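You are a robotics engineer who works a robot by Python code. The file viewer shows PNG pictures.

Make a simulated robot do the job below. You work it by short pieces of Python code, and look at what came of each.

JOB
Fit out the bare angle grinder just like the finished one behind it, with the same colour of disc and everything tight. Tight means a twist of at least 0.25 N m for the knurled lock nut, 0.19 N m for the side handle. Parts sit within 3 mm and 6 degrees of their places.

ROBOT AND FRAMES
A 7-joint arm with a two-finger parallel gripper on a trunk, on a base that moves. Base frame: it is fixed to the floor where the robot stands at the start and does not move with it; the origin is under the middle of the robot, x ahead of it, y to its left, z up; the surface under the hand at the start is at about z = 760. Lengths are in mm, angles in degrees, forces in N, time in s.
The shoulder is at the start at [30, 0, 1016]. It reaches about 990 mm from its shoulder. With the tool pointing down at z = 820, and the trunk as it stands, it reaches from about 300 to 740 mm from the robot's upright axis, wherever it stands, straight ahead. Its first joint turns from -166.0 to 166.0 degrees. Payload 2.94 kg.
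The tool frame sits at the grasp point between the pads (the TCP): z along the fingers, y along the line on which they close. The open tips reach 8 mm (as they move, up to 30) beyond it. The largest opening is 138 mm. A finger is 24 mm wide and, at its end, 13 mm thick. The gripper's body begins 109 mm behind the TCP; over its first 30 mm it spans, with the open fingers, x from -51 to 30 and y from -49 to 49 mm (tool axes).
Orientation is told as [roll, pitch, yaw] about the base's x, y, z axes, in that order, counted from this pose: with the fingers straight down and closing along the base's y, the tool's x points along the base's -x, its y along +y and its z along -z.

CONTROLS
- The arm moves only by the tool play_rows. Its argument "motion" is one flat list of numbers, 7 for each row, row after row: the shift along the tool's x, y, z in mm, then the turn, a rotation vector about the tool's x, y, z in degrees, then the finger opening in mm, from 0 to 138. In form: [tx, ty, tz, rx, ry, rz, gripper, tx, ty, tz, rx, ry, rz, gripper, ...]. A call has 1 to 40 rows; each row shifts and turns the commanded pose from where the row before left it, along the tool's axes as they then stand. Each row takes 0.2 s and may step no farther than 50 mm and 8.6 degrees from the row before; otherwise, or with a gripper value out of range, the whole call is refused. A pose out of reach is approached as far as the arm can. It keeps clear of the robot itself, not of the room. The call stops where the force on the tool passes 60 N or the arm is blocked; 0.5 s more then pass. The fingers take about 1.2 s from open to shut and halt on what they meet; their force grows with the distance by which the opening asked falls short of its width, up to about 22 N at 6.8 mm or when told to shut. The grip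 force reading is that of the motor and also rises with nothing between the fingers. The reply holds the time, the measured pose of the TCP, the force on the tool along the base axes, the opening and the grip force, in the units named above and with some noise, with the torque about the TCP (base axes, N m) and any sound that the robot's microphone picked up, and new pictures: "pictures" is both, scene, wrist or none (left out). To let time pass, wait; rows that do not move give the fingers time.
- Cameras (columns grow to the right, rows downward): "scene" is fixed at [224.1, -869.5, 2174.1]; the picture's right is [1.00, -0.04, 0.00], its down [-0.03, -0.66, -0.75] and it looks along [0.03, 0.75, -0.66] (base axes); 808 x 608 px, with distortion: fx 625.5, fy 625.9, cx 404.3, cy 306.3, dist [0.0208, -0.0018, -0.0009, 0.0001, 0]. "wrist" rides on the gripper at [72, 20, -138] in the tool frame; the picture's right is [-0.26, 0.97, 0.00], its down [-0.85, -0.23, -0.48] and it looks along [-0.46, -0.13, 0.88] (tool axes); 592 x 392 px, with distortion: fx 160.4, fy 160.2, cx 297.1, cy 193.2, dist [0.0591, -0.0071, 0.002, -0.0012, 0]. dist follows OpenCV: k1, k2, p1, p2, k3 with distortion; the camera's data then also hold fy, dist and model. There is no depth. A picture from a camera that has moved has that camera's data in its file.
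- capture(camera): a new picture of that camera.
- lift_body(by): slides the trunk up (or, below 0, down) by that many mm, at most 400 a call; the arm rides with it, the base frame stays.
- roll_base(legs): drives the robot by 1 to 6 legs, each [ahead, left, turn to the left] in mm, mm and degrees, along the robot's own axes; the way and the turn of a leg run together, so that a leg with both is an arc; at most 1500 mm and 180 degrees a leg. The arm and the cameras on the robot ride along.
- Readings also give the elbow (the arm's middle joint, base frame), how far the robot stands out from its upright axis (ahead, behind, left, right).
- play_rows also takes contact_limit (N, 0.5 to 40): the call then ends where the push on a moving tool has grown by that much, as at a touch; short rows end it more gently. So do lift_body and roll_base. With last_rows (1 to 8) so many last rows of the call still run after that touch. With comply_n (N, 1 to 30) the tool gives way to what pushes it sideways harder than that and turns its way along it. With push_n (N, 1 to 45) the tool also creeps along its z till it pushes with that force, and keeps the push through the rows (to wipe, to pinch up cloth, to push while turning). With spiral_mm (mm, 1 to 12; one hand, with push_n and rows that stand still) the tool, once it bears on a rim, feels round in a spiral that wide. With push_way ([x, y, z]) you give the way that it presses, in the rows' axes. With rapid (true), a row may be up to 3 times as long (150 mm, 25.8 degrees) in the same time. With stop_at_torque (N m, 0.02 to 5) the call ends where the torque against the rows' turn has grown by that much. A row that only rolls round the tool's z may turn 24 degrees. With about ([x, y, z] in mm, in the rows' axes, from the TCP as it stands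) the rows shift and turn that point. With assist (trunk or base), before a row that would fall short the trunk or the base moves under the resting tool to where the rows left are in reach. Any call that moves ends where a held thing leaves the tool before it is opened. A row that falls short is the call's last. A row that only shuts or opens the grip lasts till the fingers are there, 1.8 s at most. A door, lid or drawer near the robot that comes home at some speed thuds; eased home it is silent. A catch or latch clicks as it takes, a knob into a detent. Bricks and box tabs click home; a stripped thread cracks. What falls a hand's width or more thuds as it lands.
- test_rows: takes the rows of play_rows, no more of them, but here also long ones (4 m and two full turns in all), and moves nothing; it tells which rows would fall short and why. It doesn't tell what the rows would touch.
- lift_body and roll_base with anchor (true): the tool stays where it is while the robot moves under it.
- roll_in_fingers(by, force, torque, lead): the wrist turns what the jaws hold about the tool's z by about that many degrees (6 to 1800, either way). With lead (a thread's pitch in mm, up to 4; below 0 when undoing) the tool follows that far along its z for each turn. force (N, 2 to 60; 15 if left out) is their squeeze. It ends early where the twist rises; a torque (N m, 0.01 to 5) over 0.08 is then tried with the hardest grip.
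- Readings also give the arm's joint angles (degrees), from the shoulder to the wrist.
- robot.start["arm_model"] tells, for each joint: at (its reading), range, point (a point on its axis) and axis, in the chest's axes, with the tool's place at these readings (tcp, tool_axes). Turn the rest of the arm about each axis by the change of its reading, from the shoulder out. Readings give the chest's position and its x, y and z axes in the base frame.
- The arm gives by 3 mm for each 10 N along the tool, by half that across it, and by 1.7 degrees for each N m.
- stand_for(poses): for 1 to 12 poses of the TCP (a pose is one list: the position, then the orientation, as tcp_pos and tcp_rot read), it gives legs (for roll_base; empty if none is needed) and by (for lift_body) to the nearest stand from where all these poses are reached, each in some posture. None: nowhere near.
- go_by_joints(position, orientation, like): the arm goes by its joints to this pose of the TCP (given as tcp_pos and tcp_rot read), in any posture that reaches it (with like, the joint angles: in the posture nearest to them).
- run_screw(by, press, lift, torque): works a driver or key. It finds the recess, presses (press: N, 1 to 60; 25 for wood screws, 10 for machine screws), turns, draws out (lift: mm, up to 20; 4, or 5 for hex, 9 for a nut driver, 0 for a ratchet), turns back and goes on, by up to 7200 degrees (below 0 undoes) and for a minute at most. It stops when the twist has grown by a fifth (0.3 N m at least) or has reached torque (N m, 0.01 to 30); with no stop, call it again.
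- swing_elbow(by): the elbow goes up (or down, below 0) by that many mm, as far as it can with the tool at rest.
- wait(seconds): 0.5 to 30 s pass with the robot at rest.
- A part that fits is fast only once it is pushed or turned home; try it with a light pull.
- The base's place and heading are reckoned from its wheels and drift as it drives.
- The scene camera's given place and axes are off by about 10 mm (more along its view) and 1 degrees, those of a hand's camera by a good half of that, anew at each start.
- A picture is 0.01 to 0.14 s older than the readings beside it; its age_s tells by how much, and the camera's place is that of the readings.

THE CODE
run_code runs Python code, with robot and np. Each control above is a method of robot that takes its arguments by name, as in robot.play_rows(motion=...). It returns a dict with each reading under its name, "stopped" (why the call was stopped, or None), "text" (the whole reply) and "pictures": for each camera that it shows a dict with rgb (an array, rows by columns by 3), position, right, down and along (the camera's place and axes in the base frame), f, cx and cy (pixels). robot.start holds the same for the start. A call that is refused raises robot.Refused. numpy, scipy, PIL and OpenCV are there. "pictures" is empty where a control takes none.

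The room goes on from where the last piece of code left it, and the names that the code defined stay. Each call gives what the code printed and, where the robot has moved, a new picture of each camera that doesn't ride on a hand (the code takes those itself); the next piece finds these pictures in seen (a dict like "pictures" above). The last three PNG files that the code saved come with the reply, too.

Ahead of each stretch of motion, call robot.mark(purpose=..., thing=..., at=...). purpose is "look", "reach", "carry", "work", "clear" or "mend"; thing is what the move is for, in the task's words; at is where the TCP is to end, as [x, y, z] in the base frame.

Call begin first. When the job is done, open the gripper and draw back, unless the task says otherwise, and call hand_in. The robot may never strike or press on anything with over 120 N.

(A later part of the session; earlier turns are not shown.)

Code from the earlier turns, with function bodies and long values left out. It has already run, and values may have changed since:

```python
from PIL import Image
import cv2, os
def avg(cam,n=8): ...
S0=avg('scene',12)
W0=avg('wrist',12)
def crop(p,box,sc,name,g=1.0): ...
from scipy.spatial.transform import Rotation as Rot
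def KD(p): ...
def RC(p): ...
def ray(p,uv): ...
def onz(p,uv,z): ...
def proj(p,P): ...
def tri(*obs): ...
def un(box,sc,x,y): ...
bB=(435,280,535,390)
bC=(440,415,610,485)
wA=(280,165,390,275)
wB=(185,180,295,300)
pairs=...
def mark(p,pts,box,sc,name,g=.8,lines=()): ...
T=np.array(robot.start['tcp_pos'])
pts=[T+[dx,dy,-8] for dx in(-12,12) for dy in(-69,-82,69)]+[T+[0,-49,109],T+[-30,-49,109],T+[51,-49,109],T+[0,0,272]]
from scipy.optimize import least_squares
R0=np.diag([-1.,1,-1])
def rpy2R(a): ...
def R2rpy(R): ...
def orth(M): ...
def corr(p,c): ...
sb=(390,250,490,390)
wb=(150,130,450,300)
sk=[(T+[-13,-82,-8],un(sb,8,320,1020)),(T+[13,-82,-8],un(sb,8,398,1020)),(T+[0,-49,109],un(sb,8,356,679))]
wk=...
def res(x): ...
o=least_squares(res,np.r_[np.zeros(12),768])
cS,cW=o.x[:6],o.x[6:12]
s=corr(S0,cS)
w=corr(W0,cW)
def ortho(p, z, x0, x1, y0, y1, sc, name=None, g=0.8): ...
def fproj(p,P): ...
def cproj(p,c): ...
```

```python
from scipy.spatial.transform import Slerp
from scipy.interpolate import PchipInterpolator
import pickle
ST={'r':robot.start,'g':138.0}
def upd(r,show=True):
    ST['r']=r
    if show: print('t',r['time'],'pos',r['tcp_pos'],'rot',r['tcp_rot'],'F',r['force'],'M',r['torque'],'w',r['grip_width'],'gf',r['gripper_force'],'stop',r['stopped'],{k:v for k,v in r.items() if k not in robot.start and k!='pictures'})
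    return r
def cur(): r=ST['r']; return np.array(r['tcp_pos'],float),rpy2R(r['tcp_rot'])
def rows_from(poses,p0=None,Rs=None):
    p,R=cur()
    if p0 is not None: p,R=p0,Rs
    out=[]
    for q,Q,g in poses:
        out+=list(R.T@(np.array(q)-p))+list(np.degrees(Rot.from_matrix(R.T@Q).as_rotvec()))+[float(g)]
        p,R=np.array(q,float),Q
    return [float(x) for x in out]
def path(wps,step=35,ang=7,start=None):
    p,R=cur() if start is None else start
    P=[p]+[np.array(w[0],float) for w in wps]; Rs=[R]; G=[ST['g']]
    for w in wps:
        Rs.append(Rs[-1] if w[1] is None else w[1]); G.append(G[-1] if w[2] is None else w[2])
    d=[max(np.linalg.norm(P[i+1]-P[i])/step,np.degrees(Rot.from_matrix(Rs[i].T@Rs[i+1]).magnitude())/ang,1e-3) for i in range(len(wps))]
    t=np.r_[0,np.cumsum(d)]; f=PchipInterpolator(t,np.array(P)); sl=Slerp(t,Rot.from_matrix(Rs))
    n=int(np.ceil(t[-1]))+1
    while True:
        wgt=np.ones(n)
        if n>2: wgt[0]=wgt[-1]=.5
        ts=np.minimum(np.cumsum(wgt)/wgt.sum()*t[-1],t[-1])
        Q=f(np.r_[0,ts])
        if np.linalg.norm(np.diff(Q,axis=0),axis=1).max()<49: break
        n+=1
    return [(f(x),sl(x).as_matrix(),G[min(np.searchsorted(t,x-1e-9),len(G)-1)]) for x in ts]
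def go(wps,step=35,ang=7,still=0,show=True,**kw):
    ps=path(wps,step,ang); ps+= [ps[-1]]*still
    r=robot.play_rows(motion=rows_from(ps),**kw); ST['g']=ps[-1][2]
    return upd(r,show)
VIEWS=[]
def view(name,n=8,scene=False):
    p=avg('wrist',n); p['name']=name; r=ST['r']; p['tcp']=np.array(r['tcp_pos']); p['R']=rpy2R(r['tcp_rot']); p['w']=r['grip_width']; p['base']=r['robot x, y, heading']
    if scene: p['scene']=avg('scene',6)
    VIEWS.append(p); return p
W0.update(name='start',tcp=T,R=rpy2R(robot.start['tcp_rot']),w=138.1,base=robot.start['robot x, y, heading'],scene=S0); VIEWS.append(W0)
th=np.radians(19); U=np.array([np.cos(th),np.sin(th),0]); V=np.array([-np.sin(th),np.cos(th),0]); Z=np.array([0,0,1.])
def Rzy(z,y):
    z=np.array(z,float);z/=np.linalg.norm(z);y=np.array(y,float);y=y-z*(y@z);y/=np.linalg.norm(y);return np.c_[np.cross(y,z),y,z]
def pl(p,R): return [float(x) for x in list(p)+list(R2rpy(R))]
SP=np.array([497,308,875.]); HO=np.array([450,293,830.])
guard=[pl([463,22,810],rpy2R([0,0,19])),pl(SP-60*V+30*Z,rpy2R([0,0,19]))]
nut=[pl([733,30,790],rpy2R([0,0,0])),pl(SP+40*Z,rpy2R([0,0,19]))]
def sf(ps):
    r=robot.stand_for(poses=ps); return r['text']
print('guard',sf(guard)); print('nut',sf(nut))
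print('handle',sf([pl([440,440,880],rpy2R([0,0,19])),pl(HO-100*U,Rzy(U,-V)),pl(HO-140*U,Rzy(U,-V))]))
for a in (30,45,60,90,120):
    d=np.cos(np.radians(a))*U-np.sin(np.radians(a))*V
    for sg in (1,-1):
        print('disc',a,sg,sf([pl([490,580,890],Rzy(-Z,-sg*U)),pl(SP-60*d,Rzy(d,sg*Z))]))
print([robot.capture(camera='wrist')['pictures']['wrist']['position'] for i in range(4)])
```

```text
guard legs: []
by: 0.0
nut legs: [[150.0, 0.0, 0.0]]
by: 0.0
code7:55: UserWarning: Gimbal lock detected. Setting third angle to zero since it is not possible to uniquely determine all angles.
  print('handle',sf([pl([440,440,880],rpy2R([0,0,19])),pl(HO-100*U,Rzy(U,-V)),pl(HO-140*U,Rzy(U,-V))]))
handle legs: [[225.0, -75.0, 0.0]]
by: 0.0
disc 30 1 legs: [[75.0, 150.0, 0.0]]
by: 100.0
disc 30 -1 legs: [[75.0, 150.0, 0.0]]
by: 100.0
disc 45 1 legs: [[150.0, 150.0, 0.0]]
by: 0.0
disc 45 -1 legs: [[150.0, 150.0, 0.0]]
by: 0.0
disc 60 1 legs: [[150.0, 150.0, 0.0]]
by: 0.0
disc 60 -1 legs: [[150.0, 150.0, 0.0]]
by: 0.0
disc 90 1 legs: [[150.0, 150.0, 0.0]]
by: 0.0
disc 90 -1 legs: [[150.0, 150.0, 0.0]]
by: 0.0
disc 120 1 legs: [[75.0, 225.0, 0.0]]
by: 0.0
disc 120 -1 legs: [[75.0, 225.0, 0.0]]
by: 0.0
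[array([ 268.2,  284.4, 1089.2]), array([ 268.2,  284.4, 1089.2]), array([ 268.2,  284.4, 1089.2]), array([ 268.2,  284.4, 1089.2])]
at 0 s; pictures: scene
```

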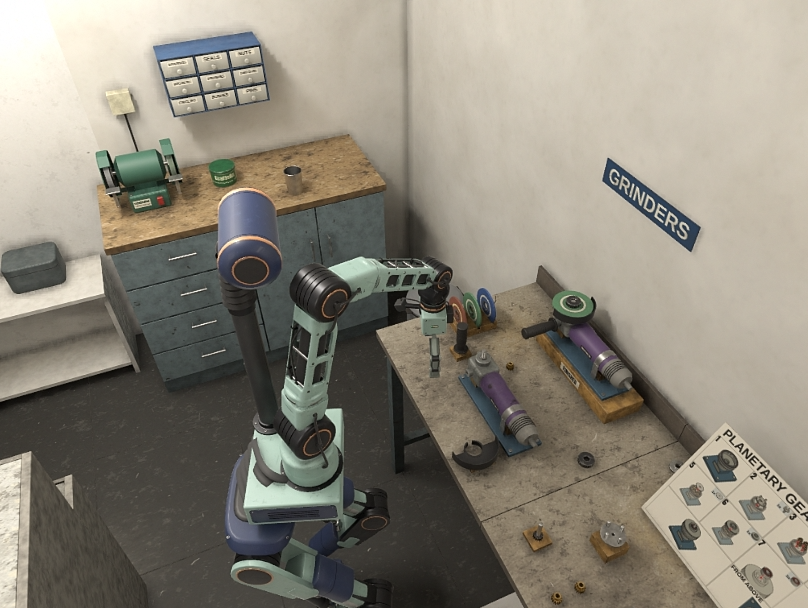

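```python
robot.mark(purpose='reach',thing='guard',at=[463,24,810])
go([([392,185,945],rpy2R([0,0,8]),80)]); v1=view('g1',scene=True)
go([([440,90,920],rpy2R([0,0,15]),45)]); v2=view('g2',scene=True)
go([([462,26,875],rpy2R([0,0,18.5]),28)]); v3=view('g3',scene=True)
crop(v1,(0,0,592,392),2,'a.png');crop(v2,(0,0,592,392),2,'b.png');crop(v3,(0,0,592,392),2,'c.png')
print(ST['r']['text'])
```

```text
t 1.3 pos [392.3, 185.6, 943.4] rot [0.3, -0.2, 7.9] F [0.0, -0.9, 0.3] M [0.03, -0.03, 0.03] w 80.5 gf 0.0 stop None {"joints allow a turn about the tool's z of": [150.0, -190.0]}
t 2.8 pos [440.2, 89.2, 921.0] rot [-0.3, 0.5, 15.3] F [0.1, -0.2, 0.0] M [-0.01, -0.03, 0.02] w 45.2 gf 0.1 stop None {"joints allow a turn about the tool's z of": [180.0, -180.0]}
t 4.0 pos [463.1, 25.9, 875.2] rot [0.2, 0.0, 18.3] F [-0.4, -0.2, 0.3] M [-0.01, 0.0, 0.0] w 28.3 gf 0.1 stop None {"joints allow a turn about the tool's z of": [240.0, -210.0]}
time: 4.0
tcp_pos: [463.1, 25.9, 875.2]
tcp_rot: [0.2, 0.0, 18.3]
force: [-0.4, -0.2, 0.3]
torque: [-0.01, 0.0, 0.0]
grip_width: 28.3
gripper_force: 0.1
joint angles: [-8.0, 18.2, -5.5, 112.1, 2.5, 49.9, -17.1]
elbow: [174.0, 17.6, 1345.1]
joints allow a turn about the tool's z of: [240.0, -210.0]
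trunk travel left (down, up): [-236.0, 217.0]
robot x, y, heading: [-0.6, 2.2, -0.3]
stands out: [517.0, 283.0, 283.0, 283.0]
chest position: [-0.4, -0.9, 1016.4]
chest axes: [[1.0, 0.0, -0.0001], [0.0, 1.0, 0.0], [0.0001, 0.0, 1.0]]
at 4 s; pictures: scene, a.png, b.png, c.png
```

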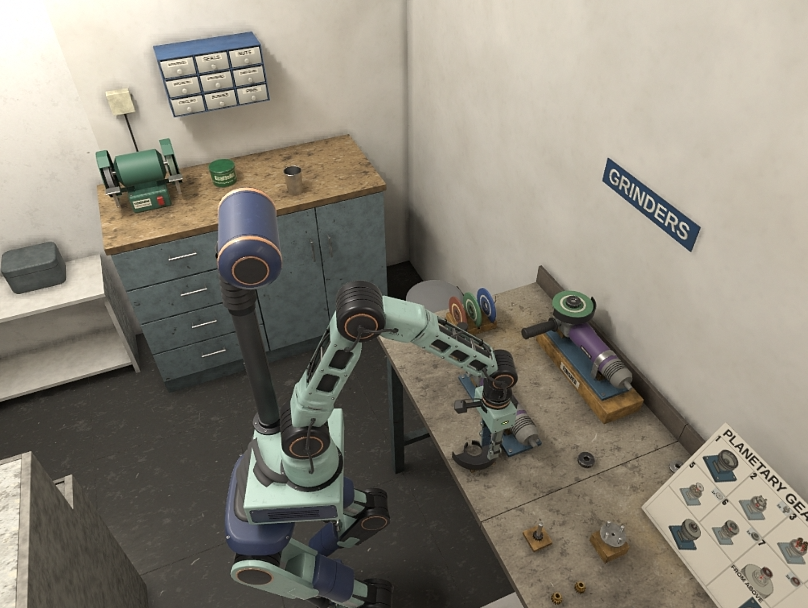

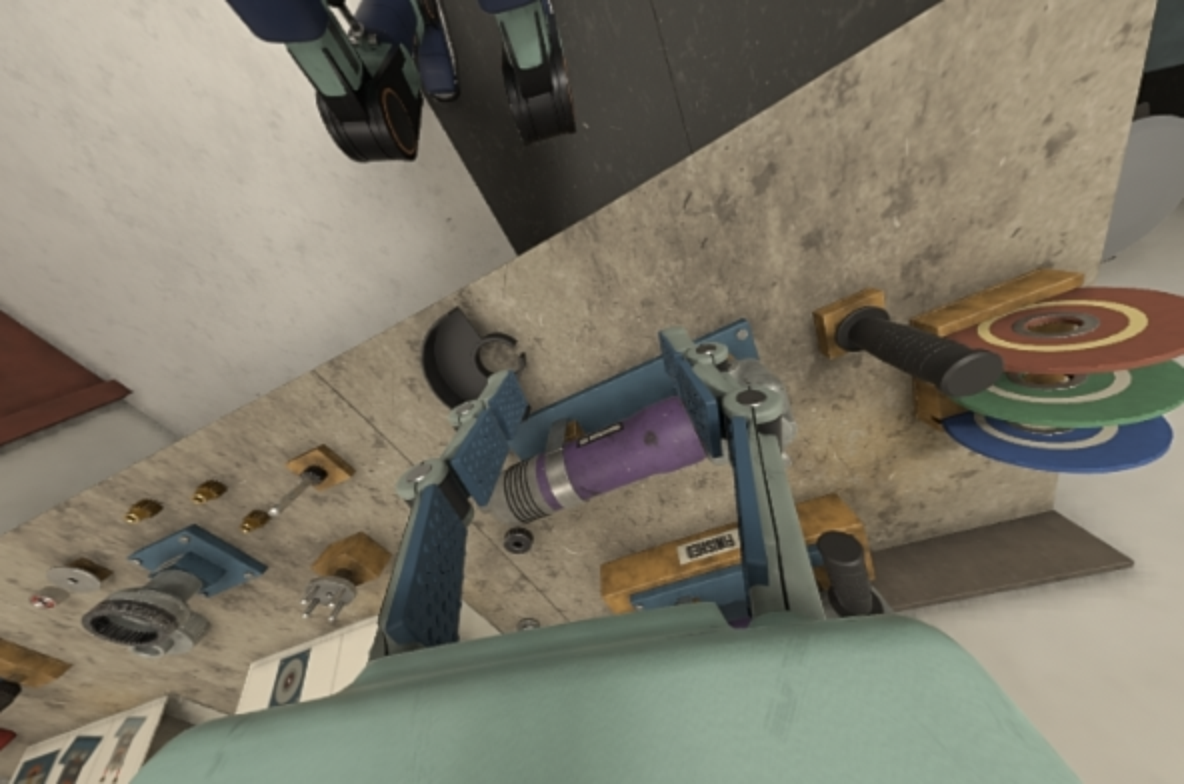

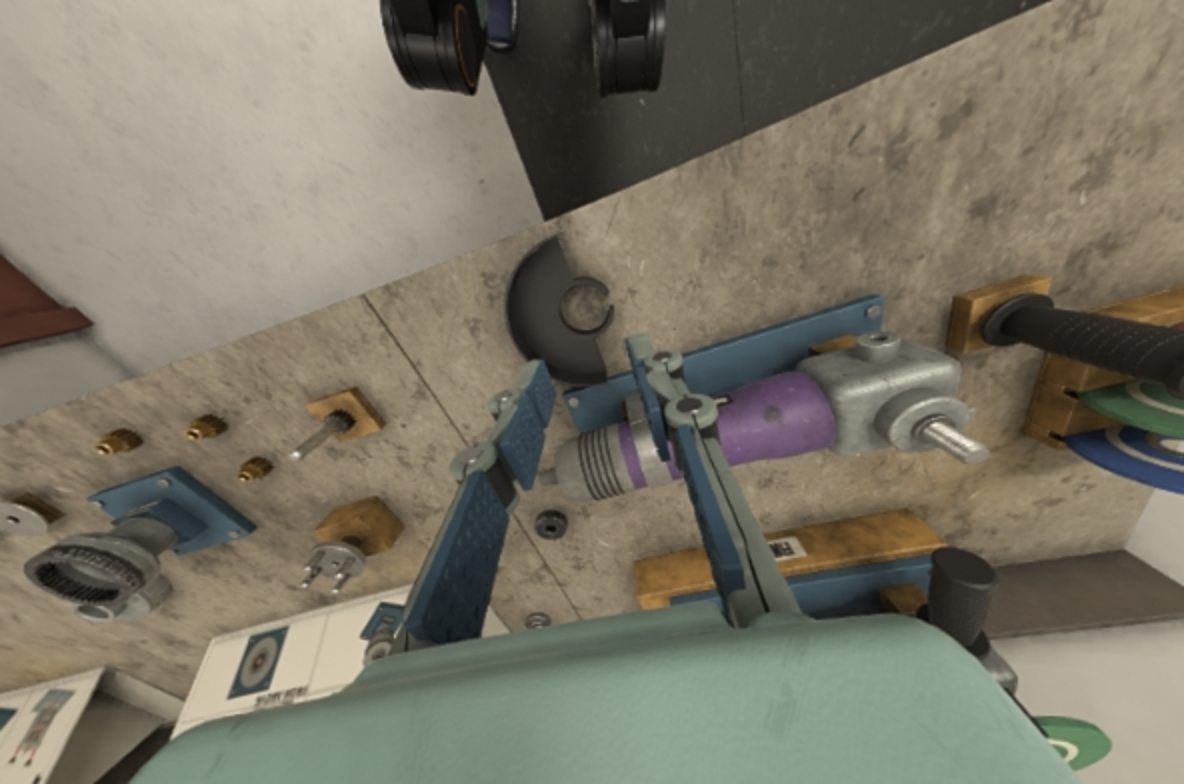

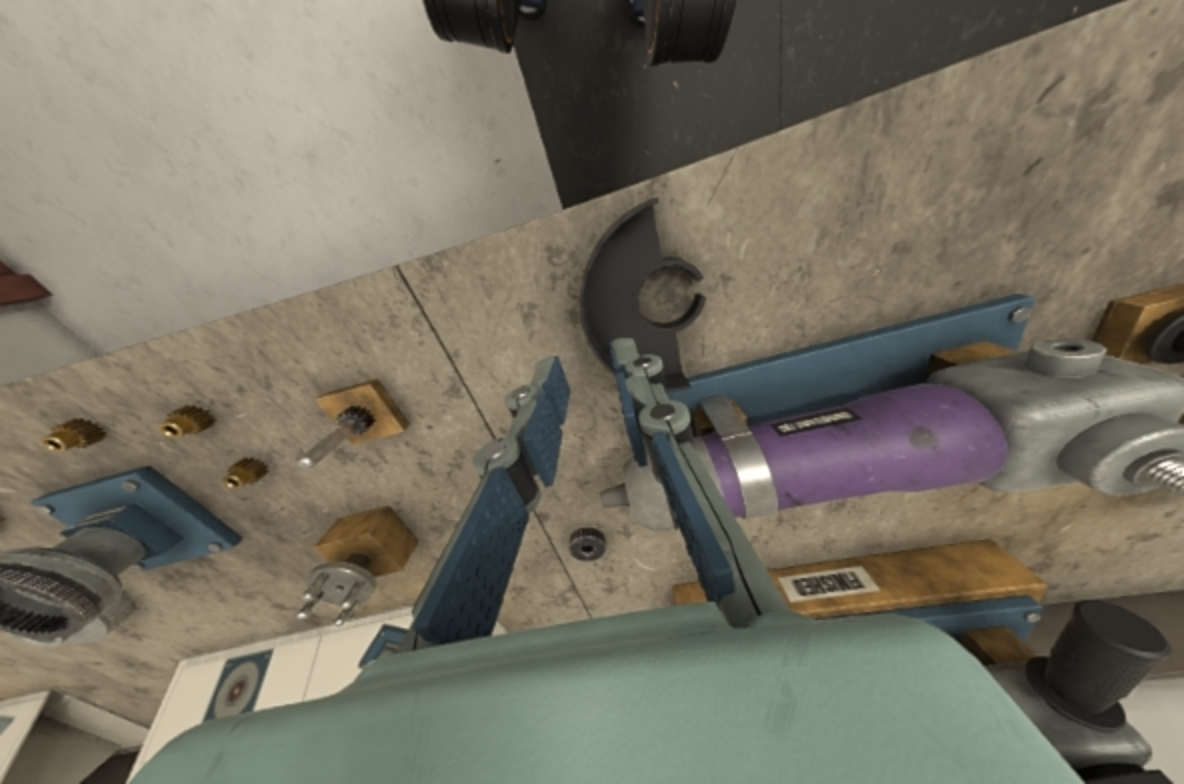

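```python
for v in VIEWS:
    print(v['name'],v['R'].T@(v['position']-v['tcp']), np.degrees(Rot.from_matrix(orth(RC(v))@v['R']).as_rotvec()))
print(robot.start['arm_model']['tcp'], robot.start['chest position'])
crop(v2,(390,130,592,260),6,'a.png',.8)
crop(v3,(280,85,380,205),8,'b.png',.55)
im1=mark(v2,[],(250,245,300,325),8,None,.7); im2=mark(S0,[],(650,430,700,510),8,None,.7); im3=mark(v3,[],(270,230,320,310),8,None,.7)
Image.fromarray(np.hstack([im1,im2,im3])).save('c.png')
```

```text
start [  73.     19.34 -136.57] [  19.88   26.04 -102.69]
g1 [  75.7    18.47 -139.47] [  19.85   26.19 -102.65]
g2 [  73.35   19.83 -139.17] [  19.88   26.02 -102.8 ]
g3 [  72.3    19.76 -138.33] [  19.89   26.06 -102.84]
[341.3, 265.9, -64.0] [-0.4, -0.9, 1016.4]
at 4 s; pictures: a.png, b.png, c.png
```

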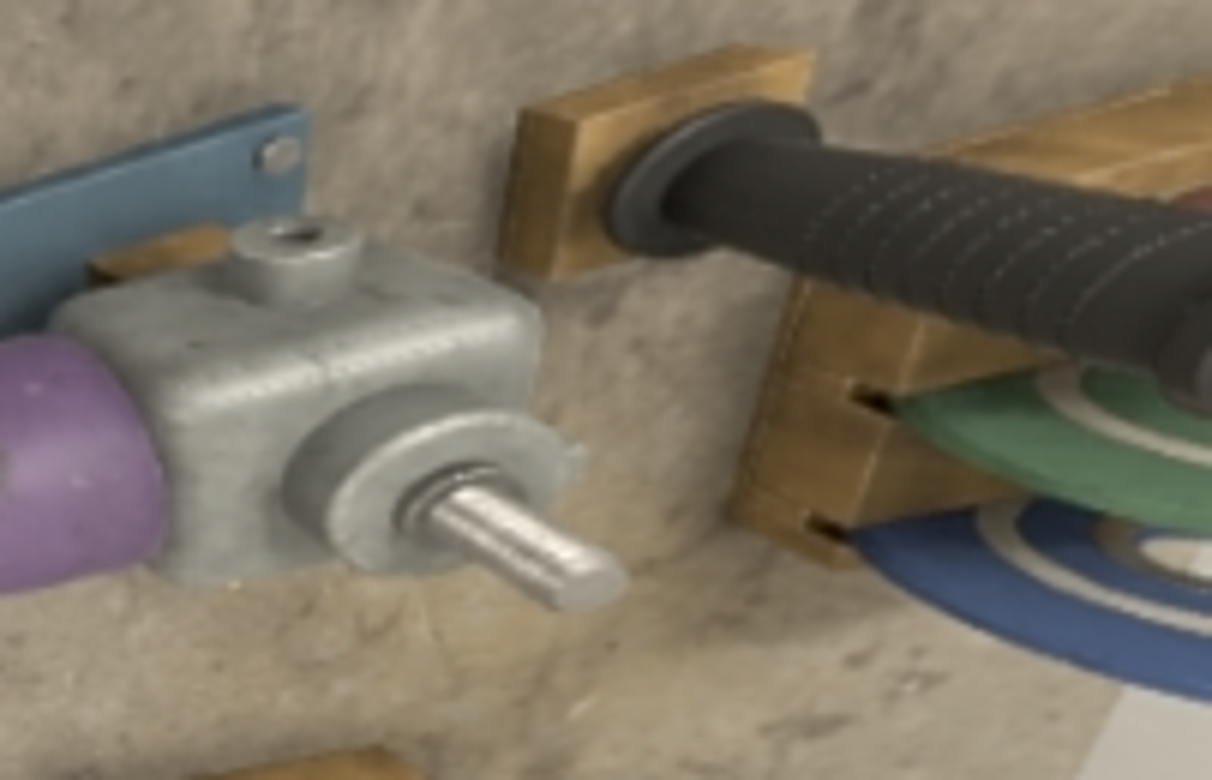

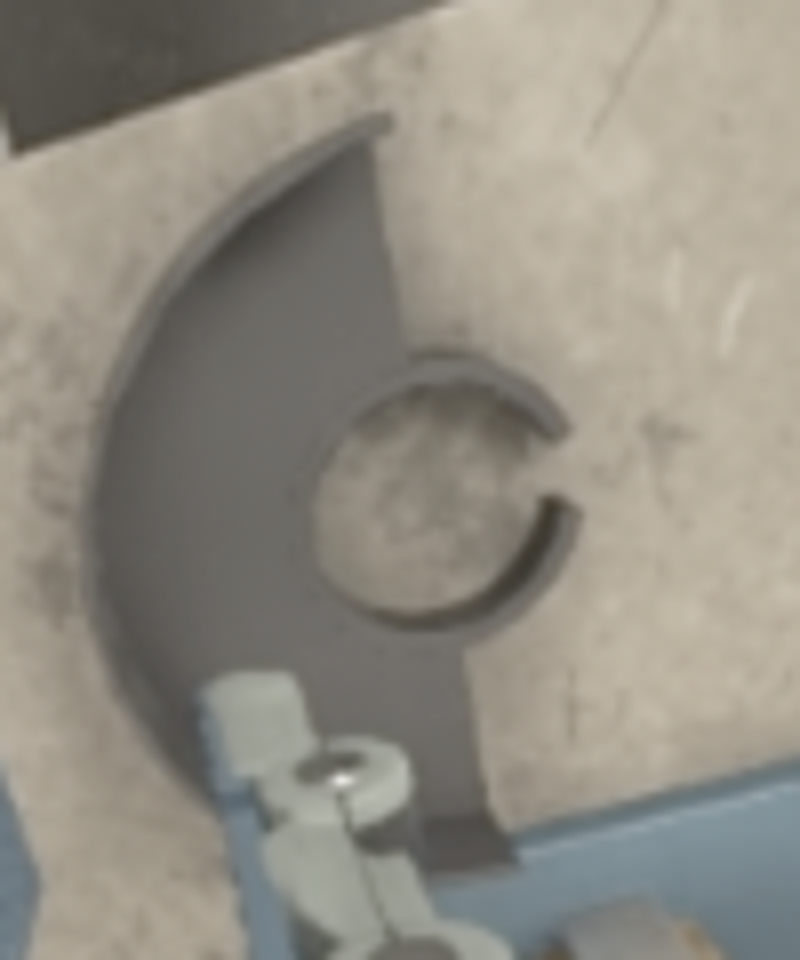

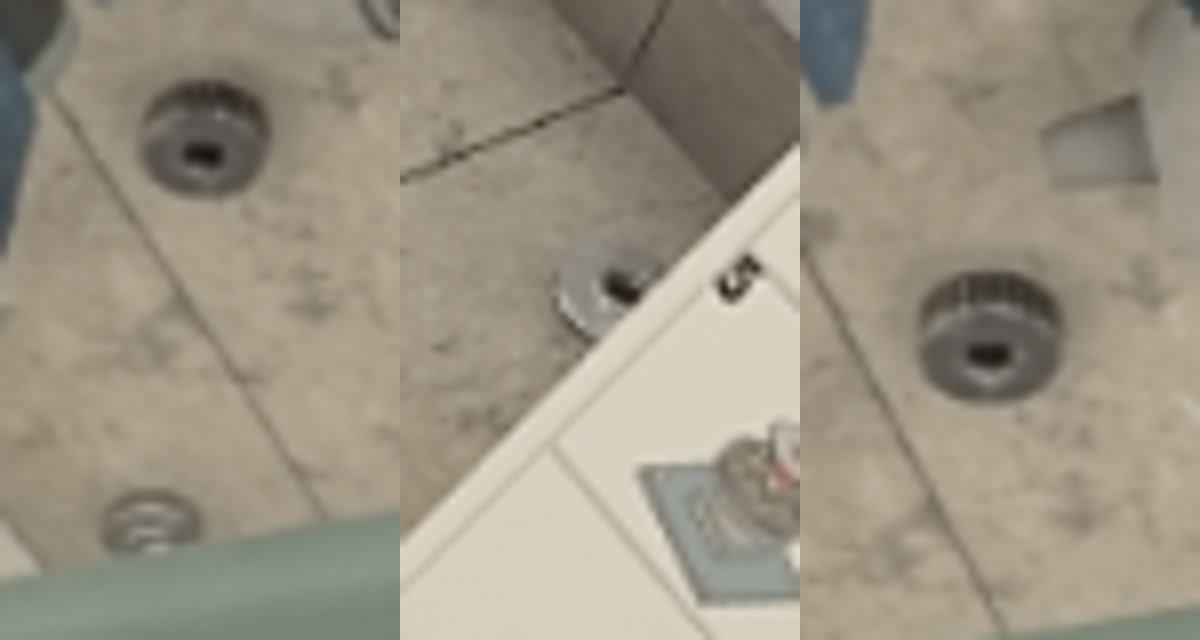

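```python
for i in range(5):
    r=robot.wait(seconds=0.5); c=robot.capture(camera='wrist')['pictures']['wrist']
    print(r['time'],r['tcp_pos'],r['tcp_rot'],r['force'],r['torque'],r['joint angles'],c['position'],c['along']*100,rpy2R(r['tcp_rot']).T@(c['position']-r['tcp_pos']))
print(v3['position'],v3['along']*100)
```

```text
4.5 [462.9, 26.0, 875.5] [0.1, 0.0, 18.3] [0.0, -0.1, 0.1] [0.02, -0.02, -0.01] [-8.2, 18.1, -5.6, 112.1, 2.4, 49.8, -16.9] [ 387.7   21.7 1014.6] [ 47.39   2.74 -88.01] [  72.75   19.77 -139.07]
5.0 [462.9, 26.1, 875.5] [0.1, 0.0, 18.3] [-1.0, -0.2, 0.5] [0.03, 0.03, 0.01] [-8.2, 18.1, -5.6, 112.2, 2.4, 49.8, -16.8] [ 387.7   21.8 1014.6] [ 47.39   2.72 -88.01] [  72.75   19.77 -139.07]
5.5 [462.9, 26.1, 875.5] [0.1, 0.0, 18.3] [-0.1, -0.5, 0.6] [0.0, -0.02, -0.02] [-8.2, 18.1, -5.6, 112.1, 2.4, 49.8, -16.8] [ 387.7   21.8 1014.6] [ 47.39   2.72 -88.01] [  72.75   19.77 -139.07]
6.0 [462.9, 26.1, 875.5] [0.1, 0.0, 18.3] [-0.4, 1.0, 0.0] [-0.04, -0.04, -0.01] [-8.2, 18.1, -5.6, 112.1, 2.4, 49.8, -16.8] [ 387.7   21.8 1014.6] [ 47.39   2.73 -88.01] [  72.75   19.77 -139.07]
6.6 [462.9, 26.1, 875.5] [0.1, 0.0, 18.3] [0.1, -0.3, -0.8] [0.01, -0.03, 0.01] [-8.2, 18.1, -5.6, 112.1, 2.4, 49.8, -16.8] [ 387.7   21.8 1014.6] [ 47.39   2.73 -88.01] [  72.75   19.77 -139.07]
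[ 388.4   21.5 1013.6] [ 47.46   2.8  -87.97]
at 7 s; pictures: scene
```

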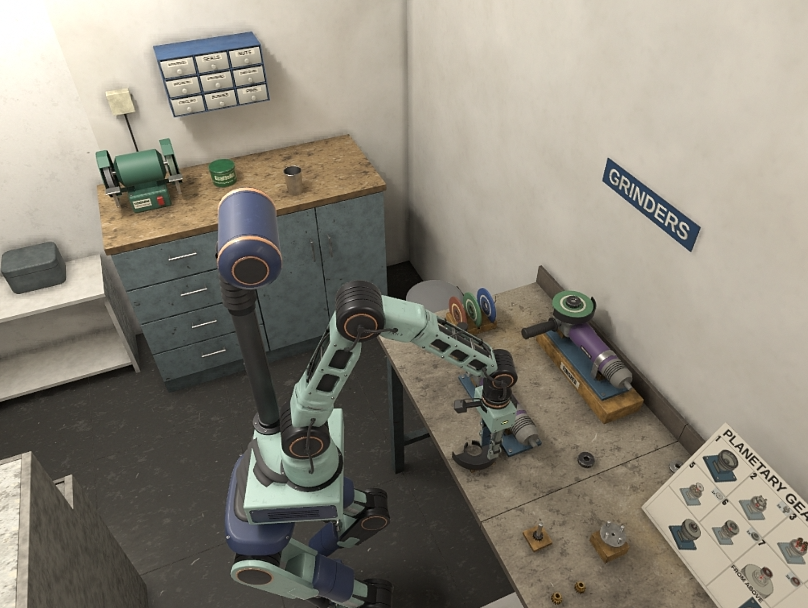

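```python
upd(r,False)
def frays(p,uv):
    K,D=KD(p)
    x=cv2.undistortPointsIter(np.array(uv,float).reshape(-1,1,2),K,D,None,None,(3,100,1e-9))[:,0]
    return np.c_[x,np.ones(len(x))]
X0,X1,Y0,Y1=150,1050,-500,750
GX,GY=np.meshgrid(np.arange(X0,X1,1.),np.arange(Y0,Y1,1.),indexing='ij')
def tmap(p,zt):
    P=np.c_[GX.ravel(),GY.ravel(),np.full(GX.size,zt)]
    c=(P-np.array(p['position']))@RC(p).T
    uv=cproj(p,c).reshape(GX.shape+(2,)).astype(np.float32)
    H,Wd=p['rgb'].shape[:2]
    ok=((c[:,2]>20)&((c[:,0]**2+c[:,1]**2)<5*c[:,2]**2)).reshape(GX.shape)&(uv[...,0]>2)&(uv[...,0]<Wd-3)&(uv[...,1]>2)&(uv[...,1]<H-3)
    im=cv2.remap(p['rgb'].astype(np.float32),uv[...,0],uv[...,1],cv2.INTER_CUBIC)
    r_,g_,b_=im[...,0]+1,im[...,1]+1,im[...,2]+1
    tab=(r_/g_>1.03)&(r_/g_<1.2)&(g_/b_>1.08)&(g_/b_<1.42)&(g_>55)&ok
    tab&=(GX*U[0]+GY*U[1]>372)&(GX*V[0]+GY*V[1]<455)
    tab=cv2.morphologyEx(tab.astype(np.uint8),cv2.MORPH_CLOSE,np.ones((3,3)))
    g=np.log(np.maximum(im.mean(2),1))
    hp=cv2.GaussianBlur(g,(0,0),1.5)-cv2.GaussianBlur(g,(0,0),6)
    du=np.gradient(uv,axis=0);dv=np.gradient(uv,axis=1)
    a=(du**2).sum(2);b=(du*dv).sum(2);d=(dv**2).sum(2)
    smin=np.sqrt(np.maximum((a+d)/2-np.sqrt(((a-d)/2)**2+b*b),1e-6))
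    return dict(hp=hp,ok=cv2.erode(tab,np.ones((47,47)))>0,res=1/smin,p=p,zt=zt)
def match(A,B,sr=10,h=20,stp=20,thr=.7):
    out=[]
    for i in range(h+sr+1,GX.shape[0]-h-sr-1,stp):
        for j in range(h+sr+1,GX.shape[1]-h-sr-1,stp):
            if not(A['ok'][i,j] and B['ok'][i,j]) or max(A['res'][i,j],B['res'][i,j])>7: continue
            m=cv2.matchTemplate(B['hp'][i-h-sr:i+h+sr+1,j-h-sr:j+h+sr+1],A['hp'][i-h:i+h+1,j-h:j+h+1],cv2.TM_CCOEFF_NORMED)
            a,b=np.unravel_index(m.argmax(),m.shape)
            if m[a,b]<thr or a in(0,2*sr) or b in(0,2*sr): continue
            gr=np.array([m[a+1,b]-m[a-1,b],m[a,b+1]-m[a,b-1]])/2
            hxy=(m[a+1,b+1]+m[a-1,b-1]-m[a+1,b-1]-m[a-1,b+1])/4
            Hs=np.array([[m[a+1,b]+m[a-1,b]-2*m[a,b],hxy],[hxy,m[a,b+1]+m[a,b-1]-2*m[a,b]]])
            d=-np.linalg.solve(Hs,gr)
            if np.abs(d).max()>1.2: continue
            out.append([X0+i,Y0+j,X0+i+a-sr+d[0],Y0+j+b-sr+d[1],np.hypot(A['res'][i,j],B['res'][i,j])])
    out=np.array(out).reshape(-1,5)
    if not len(out): return None
    zz=np.full(len(out),A['zt'])
    return frays(A['p'],fproj(A['p'],np.c_[out[:,:2],zz])),frays(B['p'],fproj(B['p'],np.c_[out[:,2:4],zz])),out[:,4]*.15+.1,out
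def hit(p,d,z):
    D=d@RC(p); o=np.array(p['position']); return o[:2]+D[:,:2]*((z-o[2])/D[:,2])[:,None]
cW=np.zeros(6); ZT=760.; cV=np.zeros((4,6))
def cams(x,n): return [corr(S0,x[:6])]+[corr(VIEWS[i],x[6:12]+x[13+6*i:19+6*i]) for i in range(n)]
x=np.r_[cS,cW,ZT,cV.ravel()]
for it,sr in enumerate((22,8,4)):
    C=cams(x,4); M=[tmap(c,x[12]) for c in C]
    MT={(i,j):match(M[i],M[j],sr,thr=.65 if i==0 else .7) for i in range(5) for j in range(i+1,5)}
    MT={k:v for k,v in MT.items() if v is not None}
    def res(x):
        C=cams(x,4); r=[]
        for (i,j),(a,b,s,_) in MT.items():
            e=((hit(C[i],a,x[12])-hit(C[j],b,x[12]))/s[:,None]); n=np.linalg.norm(e,axis=1)+1e-9
            r.append((e*(np.sqrt(4*np.log1p(n*n/4))/n)[:,None]).ravel())
        r+=[x[:3]/15,x[3:6]/1,x[6:9]/5,x[9:12]/.6,[(x[12]-760)/5],(x[13:].reshape(-1,6)/[1,1,1,.1,.1,.1]).ravel()]
        return np.concatenate(r)
    o=least_squares(res,x); x=o.x
    print({k:len(v[2]) for k,v in MT.items()}); print(x[:13],np.sqrt(2*o.cost/len(o.fun))); print(x[13:].reshape(-1,6))
print(np.sqrt(np.diag(np.linalg.inv(o.jac.T@o.jac)))[:13])
XB=x.copy()
```

```text
{(0, 1): 234, (0, 2): 260, (0, 3): 245, (0, 4): 191, (1, 2): 221, (1, 3): 165, (1, 4): 113, (2, 3): 292, (2, 4): 202, (3, 4): 243}
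[  7.28   3.38  29.49  -1.69  -0.1    0.83   1.81   3.06   3.76   0.1    0.32  -0.23 764.04] 0.4503066274971712
[[-0.87  0.05 -0.61 -0.03 -0.05  0.03]
 [ 0.35  1.17  1.19  0.07  0.07 -0.01]
 [ 0.09 -0.53  0.35 -0.07 -0.02 -0.02]
 [ 0.51 -0.57 -0.77  0.03  0.01  0.  ]]
{(0, 1): 226, (0, 2): 263, (0, 3): 242, (0, 4): 181, (1, 2): 222, (1, 3): 158, (1, 4): 109, (2, 3): 309, (2, 4): 213, (3, 4): 245}
[  7.14   3.8   28.9   -1.68  -0.11   0.83   1.7    2.87   3.57   0.11   0.32  -0.23 763.96] 0.3906711544669982
[[-0.84  0.02 -0.65 -0.03 -0.05  0.03]
 [ 0.35  1.2   1.17  0.08  0.07 -0.01]
 [ 0.08 -0.53  0.37 -0.07 -0.02 -0.02]
 [ 0.48 -0.58 -0.74  0.03  0.01  0.  ]]
{(0, 1): 218, (0, 2): 246, (0, 3): 241, (0, 4): 174, (1, 2): 221, (1, 3): 161, (1, 4): 112, (2, 3): 298, (2, 4): 210, (3, 4): 240}
[  5.76   3.55  24.19  -1.67  -0.11   0.83   1.12   1.94   2.78   0.11   0.32  -0.23 763.35] 0.3115819713949681
[[-0.72 -0.05 -0.81 -0.03 -0.05  0.03]
 [ 0.43  1.22  1.09  0.08  0.07 -0.01]
 [ 0.03 -0.5   0.41 -0.07 -0.02 -0.02]
 [ 0.31 -0.6  -0.58  0.02  0.01  0.  ]]
[7.22 3.79 9.25 0.02 0.21 0.19 3.94 3.74 3.7  0.05 0.14 0.25 3.61]
at 7 s; pictures: none, as the robot has not moved
```

```python
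def grid(p,box,sc,name=None,g=.8,stp=10,pts=(),lines=()):
    im=mark(p,pts,box,sc,None,g,lines).copy()
    for u in range(-(-box[0]//stp)*stp,box[2],stp):
        X=int((u-box[0]+.5)*sc); cv2.putText(im,str(u),(X-14,12),0,.45,(255,255,0),1,cv2.LINE_AA)
        for v_ in range(-(-box[1]//stp)*stp,box[3],stp):
            Y=int((v_-box[1]+.5)*sc); cv2.circle(im,(X,Y),1,(255,255,0),-1)
    for v_ in range(-(-box[1]//stp)*stp,box[3],stp):
        cv2.putText(im,str(v_),(0,int((v_-box[1]+.5)*sc)+4),0,.45,(255,255,0),1,cv2.LINE_AA)
    if name: Image.fromarray(im).save(name)
    return im
def side(ims,name):
    h=max(i.shape[0] for i in ims)
    Image.fromarray(np.hstack([np.pad(i,((0,h-i.shape[0]),(0,0),(0,0))) for i in ims])).save(name)
crop(W0,(125,190,245,300),9,'a.png',.8)
crop(W0,(360,150,490,250),9,'b.png',.8)
crop(v3,(230,160,350,250),10,'c.png',.8)
```

```text
at 7 s; pictures: a.png, b.png, c.png
```

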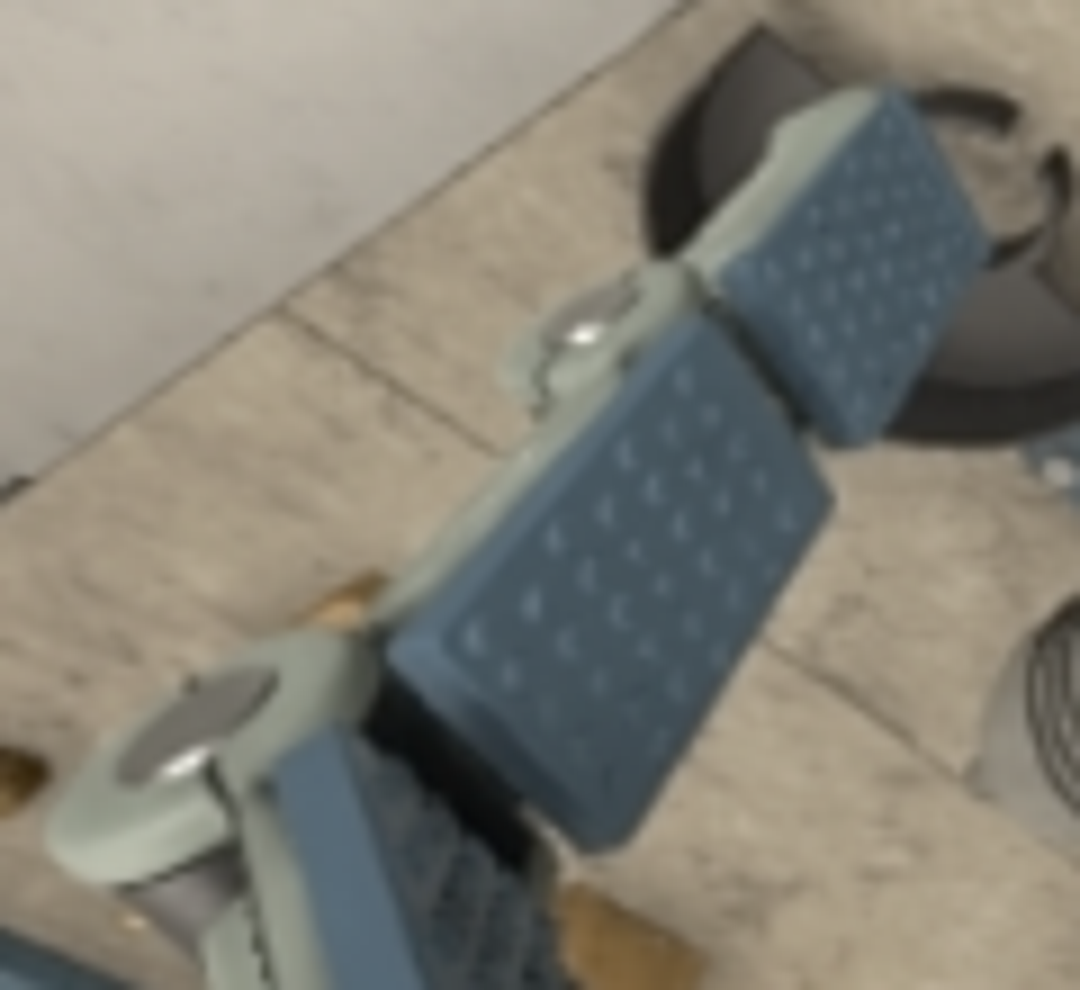

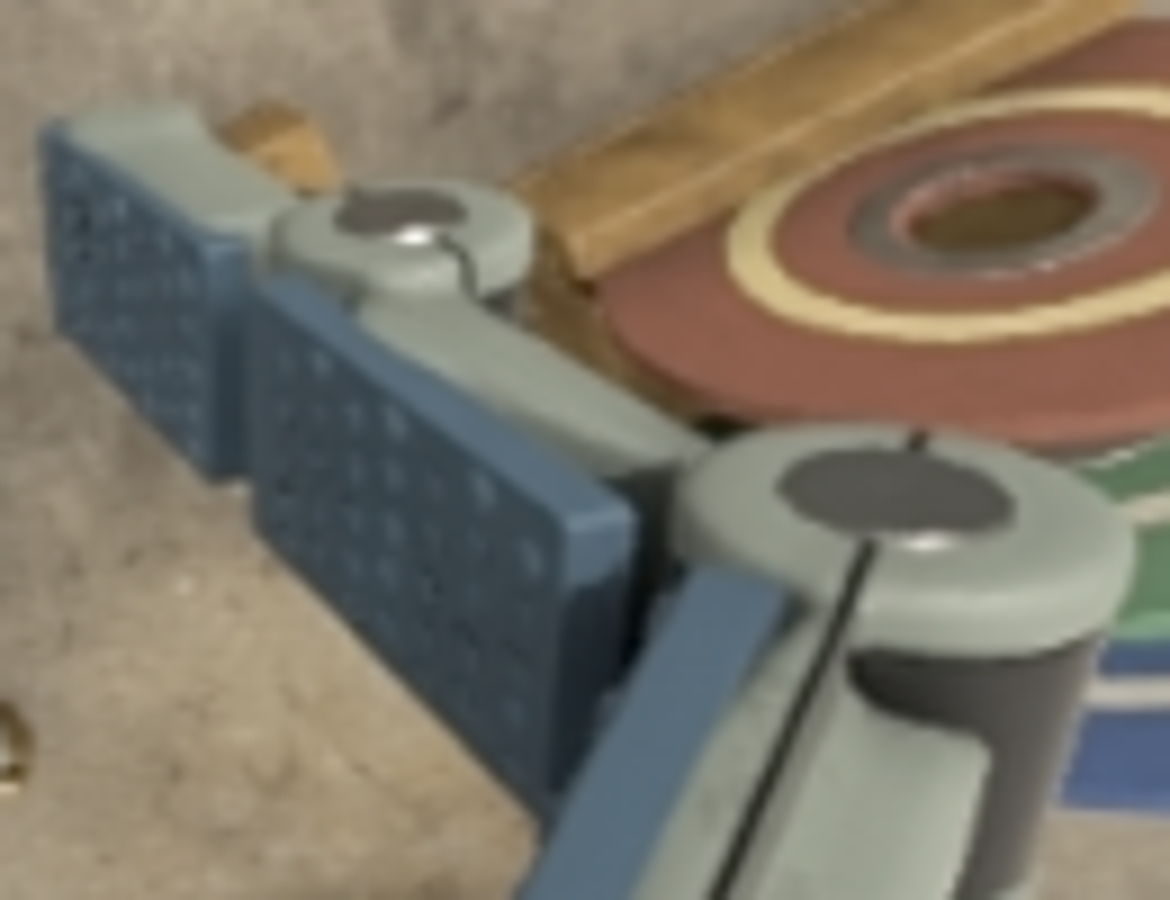

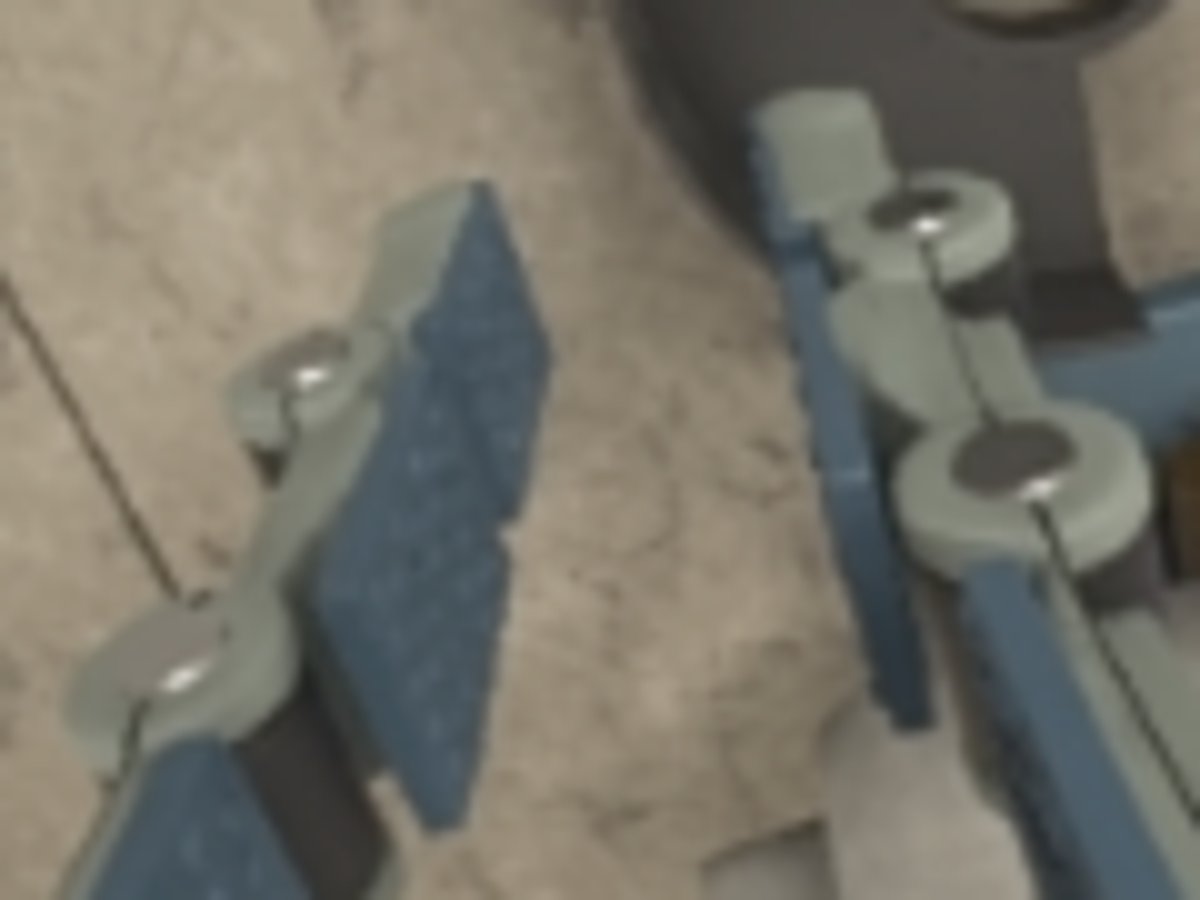

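```python
NOM=dict(W0); Rn=Rot.from_matrix([orth(RC(v))@v['R'] for v in VIEWS]).mean().as_matrix()
NOM['position']=np.array([72.,20,-138]); NOM['right'],NOM['down'],NOM['along']=Rn
A_=((125,190),9);B_=((360,150),9);C_=((230,160),10)
FO=[(0,-1,'t',1,A_,900,88),(0,-1,'t',-1,A_,992,245),(0,-1,'d',1,A_,748,283),(0,-1,'d',-1,A_,878,440),(0,-1,'m',1,A_,437,655),(0,-1,'m',-1,A_,628,842),(0,-1,'p',0,A_,585,315),(0,-1,'q',0,A_,199,724),
(0,1,'t',1,B_,38,128),(0,1,'t',-1,B_,55,330),(0,1,'d',1,B_,208,245),(0,1,'d',-1,B_,212,480),(0,1,'m',1,B_,568,522),(0,1,'m',-1,B_,545,830),(0,1,'p',0,B_,400,212),(0,1,'q',0,B_,894,490),
(1,-1,'t',1,C_,490,180),(1,-1,'t',-1,C_,553,355),(1,-1,'m',-1,C_,462,828),(1,-1,'p',0,C_,303,358),(1,-1,'q',0,C_,170,648),
(1,1,'t',1,C_,750,112),(1,1,'m',1,C_,820,478),(1,1,'m',-1,C_,893,730),(1,1,'p',0,C_,912,208),(1,1,'q',0,C_,1012,458)]
def fres(c,f):
    zt0,zt1,wp,L1,L3,xp,d1,a1,xq,d2,a2,dy=f; cam=corr(NOM,c); r=[]
    for k,s,t,sx,(b,sc),u,v in FO:
        h=[69.05,14.15][k]+dy; zt=[zt0,zt1][k]
        P={'t':[sx*wp,s*h,zt],'d':[sx*wp,s*h,zt-L1],'m':[sx*wp,s*h,zt-L3],'p':[xp,s*(h+d1),zt-a1],'q':[xq,s*(h+d2),zt-a2]}[t]
        r+=list((fproj(cam,np.array(P))[0]-un(b,sc,u,v))/.6)
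    return np.r_[r,(zt0-7.7)/.7,dy/.5]
f0=np.array([8,28,11,25,60,13,10,30,14,12,62,0.])
def res2(y): return np.r_[res(y[:-12]),fres(y[6:12],y[-12:])]
o=least_squares(res2,np.r_[XB,f0]); y=o.x
print(y[:13],y[-12:]); print(y[13:-12].reshape(-1,6)); print(fres(y[6:12],y[-12:]))
print(np.sqrt(np.diag(np.linalg.inv(o.jac.T@o.jac)))[:13])
XB=y[:-12].copy(); FP=y[-12:].copy(); C=cams(XB,4); ZT=XB[12]; CT=corr(NOM,XB[6:12]); print(CT['position'])
for k,(a,b) in pairs.items():
    P,e=tri((C[0],a),(C[1],b)); print(k,P,e)
```

```text
[ -8.56   2.52  23.48  -1.67   0.33   1.22   2.53  -2.02   1.79   0.15   0.05   0.31 761.73] [ 7.65 29.37 11.42 33.49 74.25 13.32 11.88 38.31 12.83 13.15 77.56  1.67]
[[-0.19  0.72 -0.49 -0.07 -0.06  0.  ]
 [ 0.59  1.59  1.21  0.04  0.06 -0.04]
 [-0.08 -0.8   0.26 -0.1  -0.02 -0.05]
 [ 0.07 -1.47 -0.95 -0.02  0.   -0.02]]
[-0.59 -0.7  -0.88 -0.61  0.28 -2.81 -1.69  0.97  0.39 -0.94  0.13  2.18  0.37  0.07  0.09  0.15  2.31 -1.16  1.96 -2.24 -0.14  0.74  0.44  0.14
 -1.36  1.8  -1.85 -0.47  0.65 -0.07  0.28  0.2  -1.21 -0.19 -1.26 -0.38  2.52 -0.58  0.49 -0.09  0.7  -0.12  1.68 -0.9  -1.    1.74 -1.37  1.39
 -0.17 -0.27  0.15 -0.67 -0.07  3.34]
[2.   1.31 5.91 0.02 0.08 0.07 0.22 0.41 0.9  0.05 0.07 0.08 1.54]
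[  72.23   22.68 -135.46]
screwFL [440.14 327.75 774.85] [array([ 0.03, -0.03]), array([-0.04, -0.05])]
cornerFL [426.59 331.86 771.19] [array([ 0.03, -0.03]), array([-0.03, -0.04])]
spindletop [488.89 307.14 902.25] [array([ 0.22, -0.46]), array([-0.72, -0.65])]
spindlebase [489.54 307.19 876.2 ] [array([ 0.2 , -0.35]), array([-0.51, -0.47])]
hole [443.18 293.15 833.29] [array([-0.22,  0.22]), array([0.3 , 0.36])]
screwRL [529.83  68.26 776.59] [array([ 0.1 , -0.08]), array([-0.07, -0.11])]
nut [719.38  33.79 772.73] [array([-0.13,  0.16]), array([0.1 , 0.15])]
guardtipL [377.31  66.48 786.35] [array([-0.8 ,  0.27]), array([0.57, 0.92])]
guardtipR [496.48 104.51 790.12] [array([-0.29,  0.21]), array([0.22, 0.33])]
gapL [420.94 103.49 770.11] [array([-0.49,  0.23]), array([0.33, 0.53])]
gapR [436.5  108.85 768.83] [array([-0.65,  0.34]), array([0.44, 0.7 ])]
brass [583.86 363.94 777.14] [array([-0.25,  0.5 ]), array([0.57, 0.47])]
at 7 s; pictures: none, as the robot has not moved
```

```python
_fres=fres
def fres(c,f):
    r=_fres(c,f); r[-1]=f[-1]/2; return r
o=least_squares(res2,y); y=o.x
print(y[:13],y[-12:]); print(y[13:-12].reshape(-1,6))
XB=y[:-12].copy(); FP=y[-12:].copy(); C=cams(XB,4); ZT=XB[12]; CT=corr(NOM,XB[6:12]); print(CT['position'])
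side([mark(C[3],[],(245,110,315,200),8,None,.55),mark(C[2],[],(205,145,275,215),8,None,.55)],'a.png')
crop(C[0],(447,433,503,477),18,'b.png',.55)
crop(C[4],(460,135,592,265),8,'c.png',.8)
```

```text
[ -9.21   1.84  22.47  -1.67   0.34   1.23   2.56  -2.03   0.9    0.15   0.04   0.32 762.39] [ 7.68 29.58 11.49 33.69 74.68 13.59 11.64 38.92 13.09 12.94 78.25  2.05]
[[-0.21  0.71 -0.49 -0.07 -0.05  0.01]
 [ 0.59  1.6   1.21  0.04  0.07 -0.04]
 [-0.08 -0.8   0.27 -0.1  -0.02 -0.04]
 [ 0.07 -1.48 -0.93 -0.02  0.01 -0.02]]
[  72.64   22.82 -136.24]
at 7 s; pictures: a.png, b.png, c.png
```

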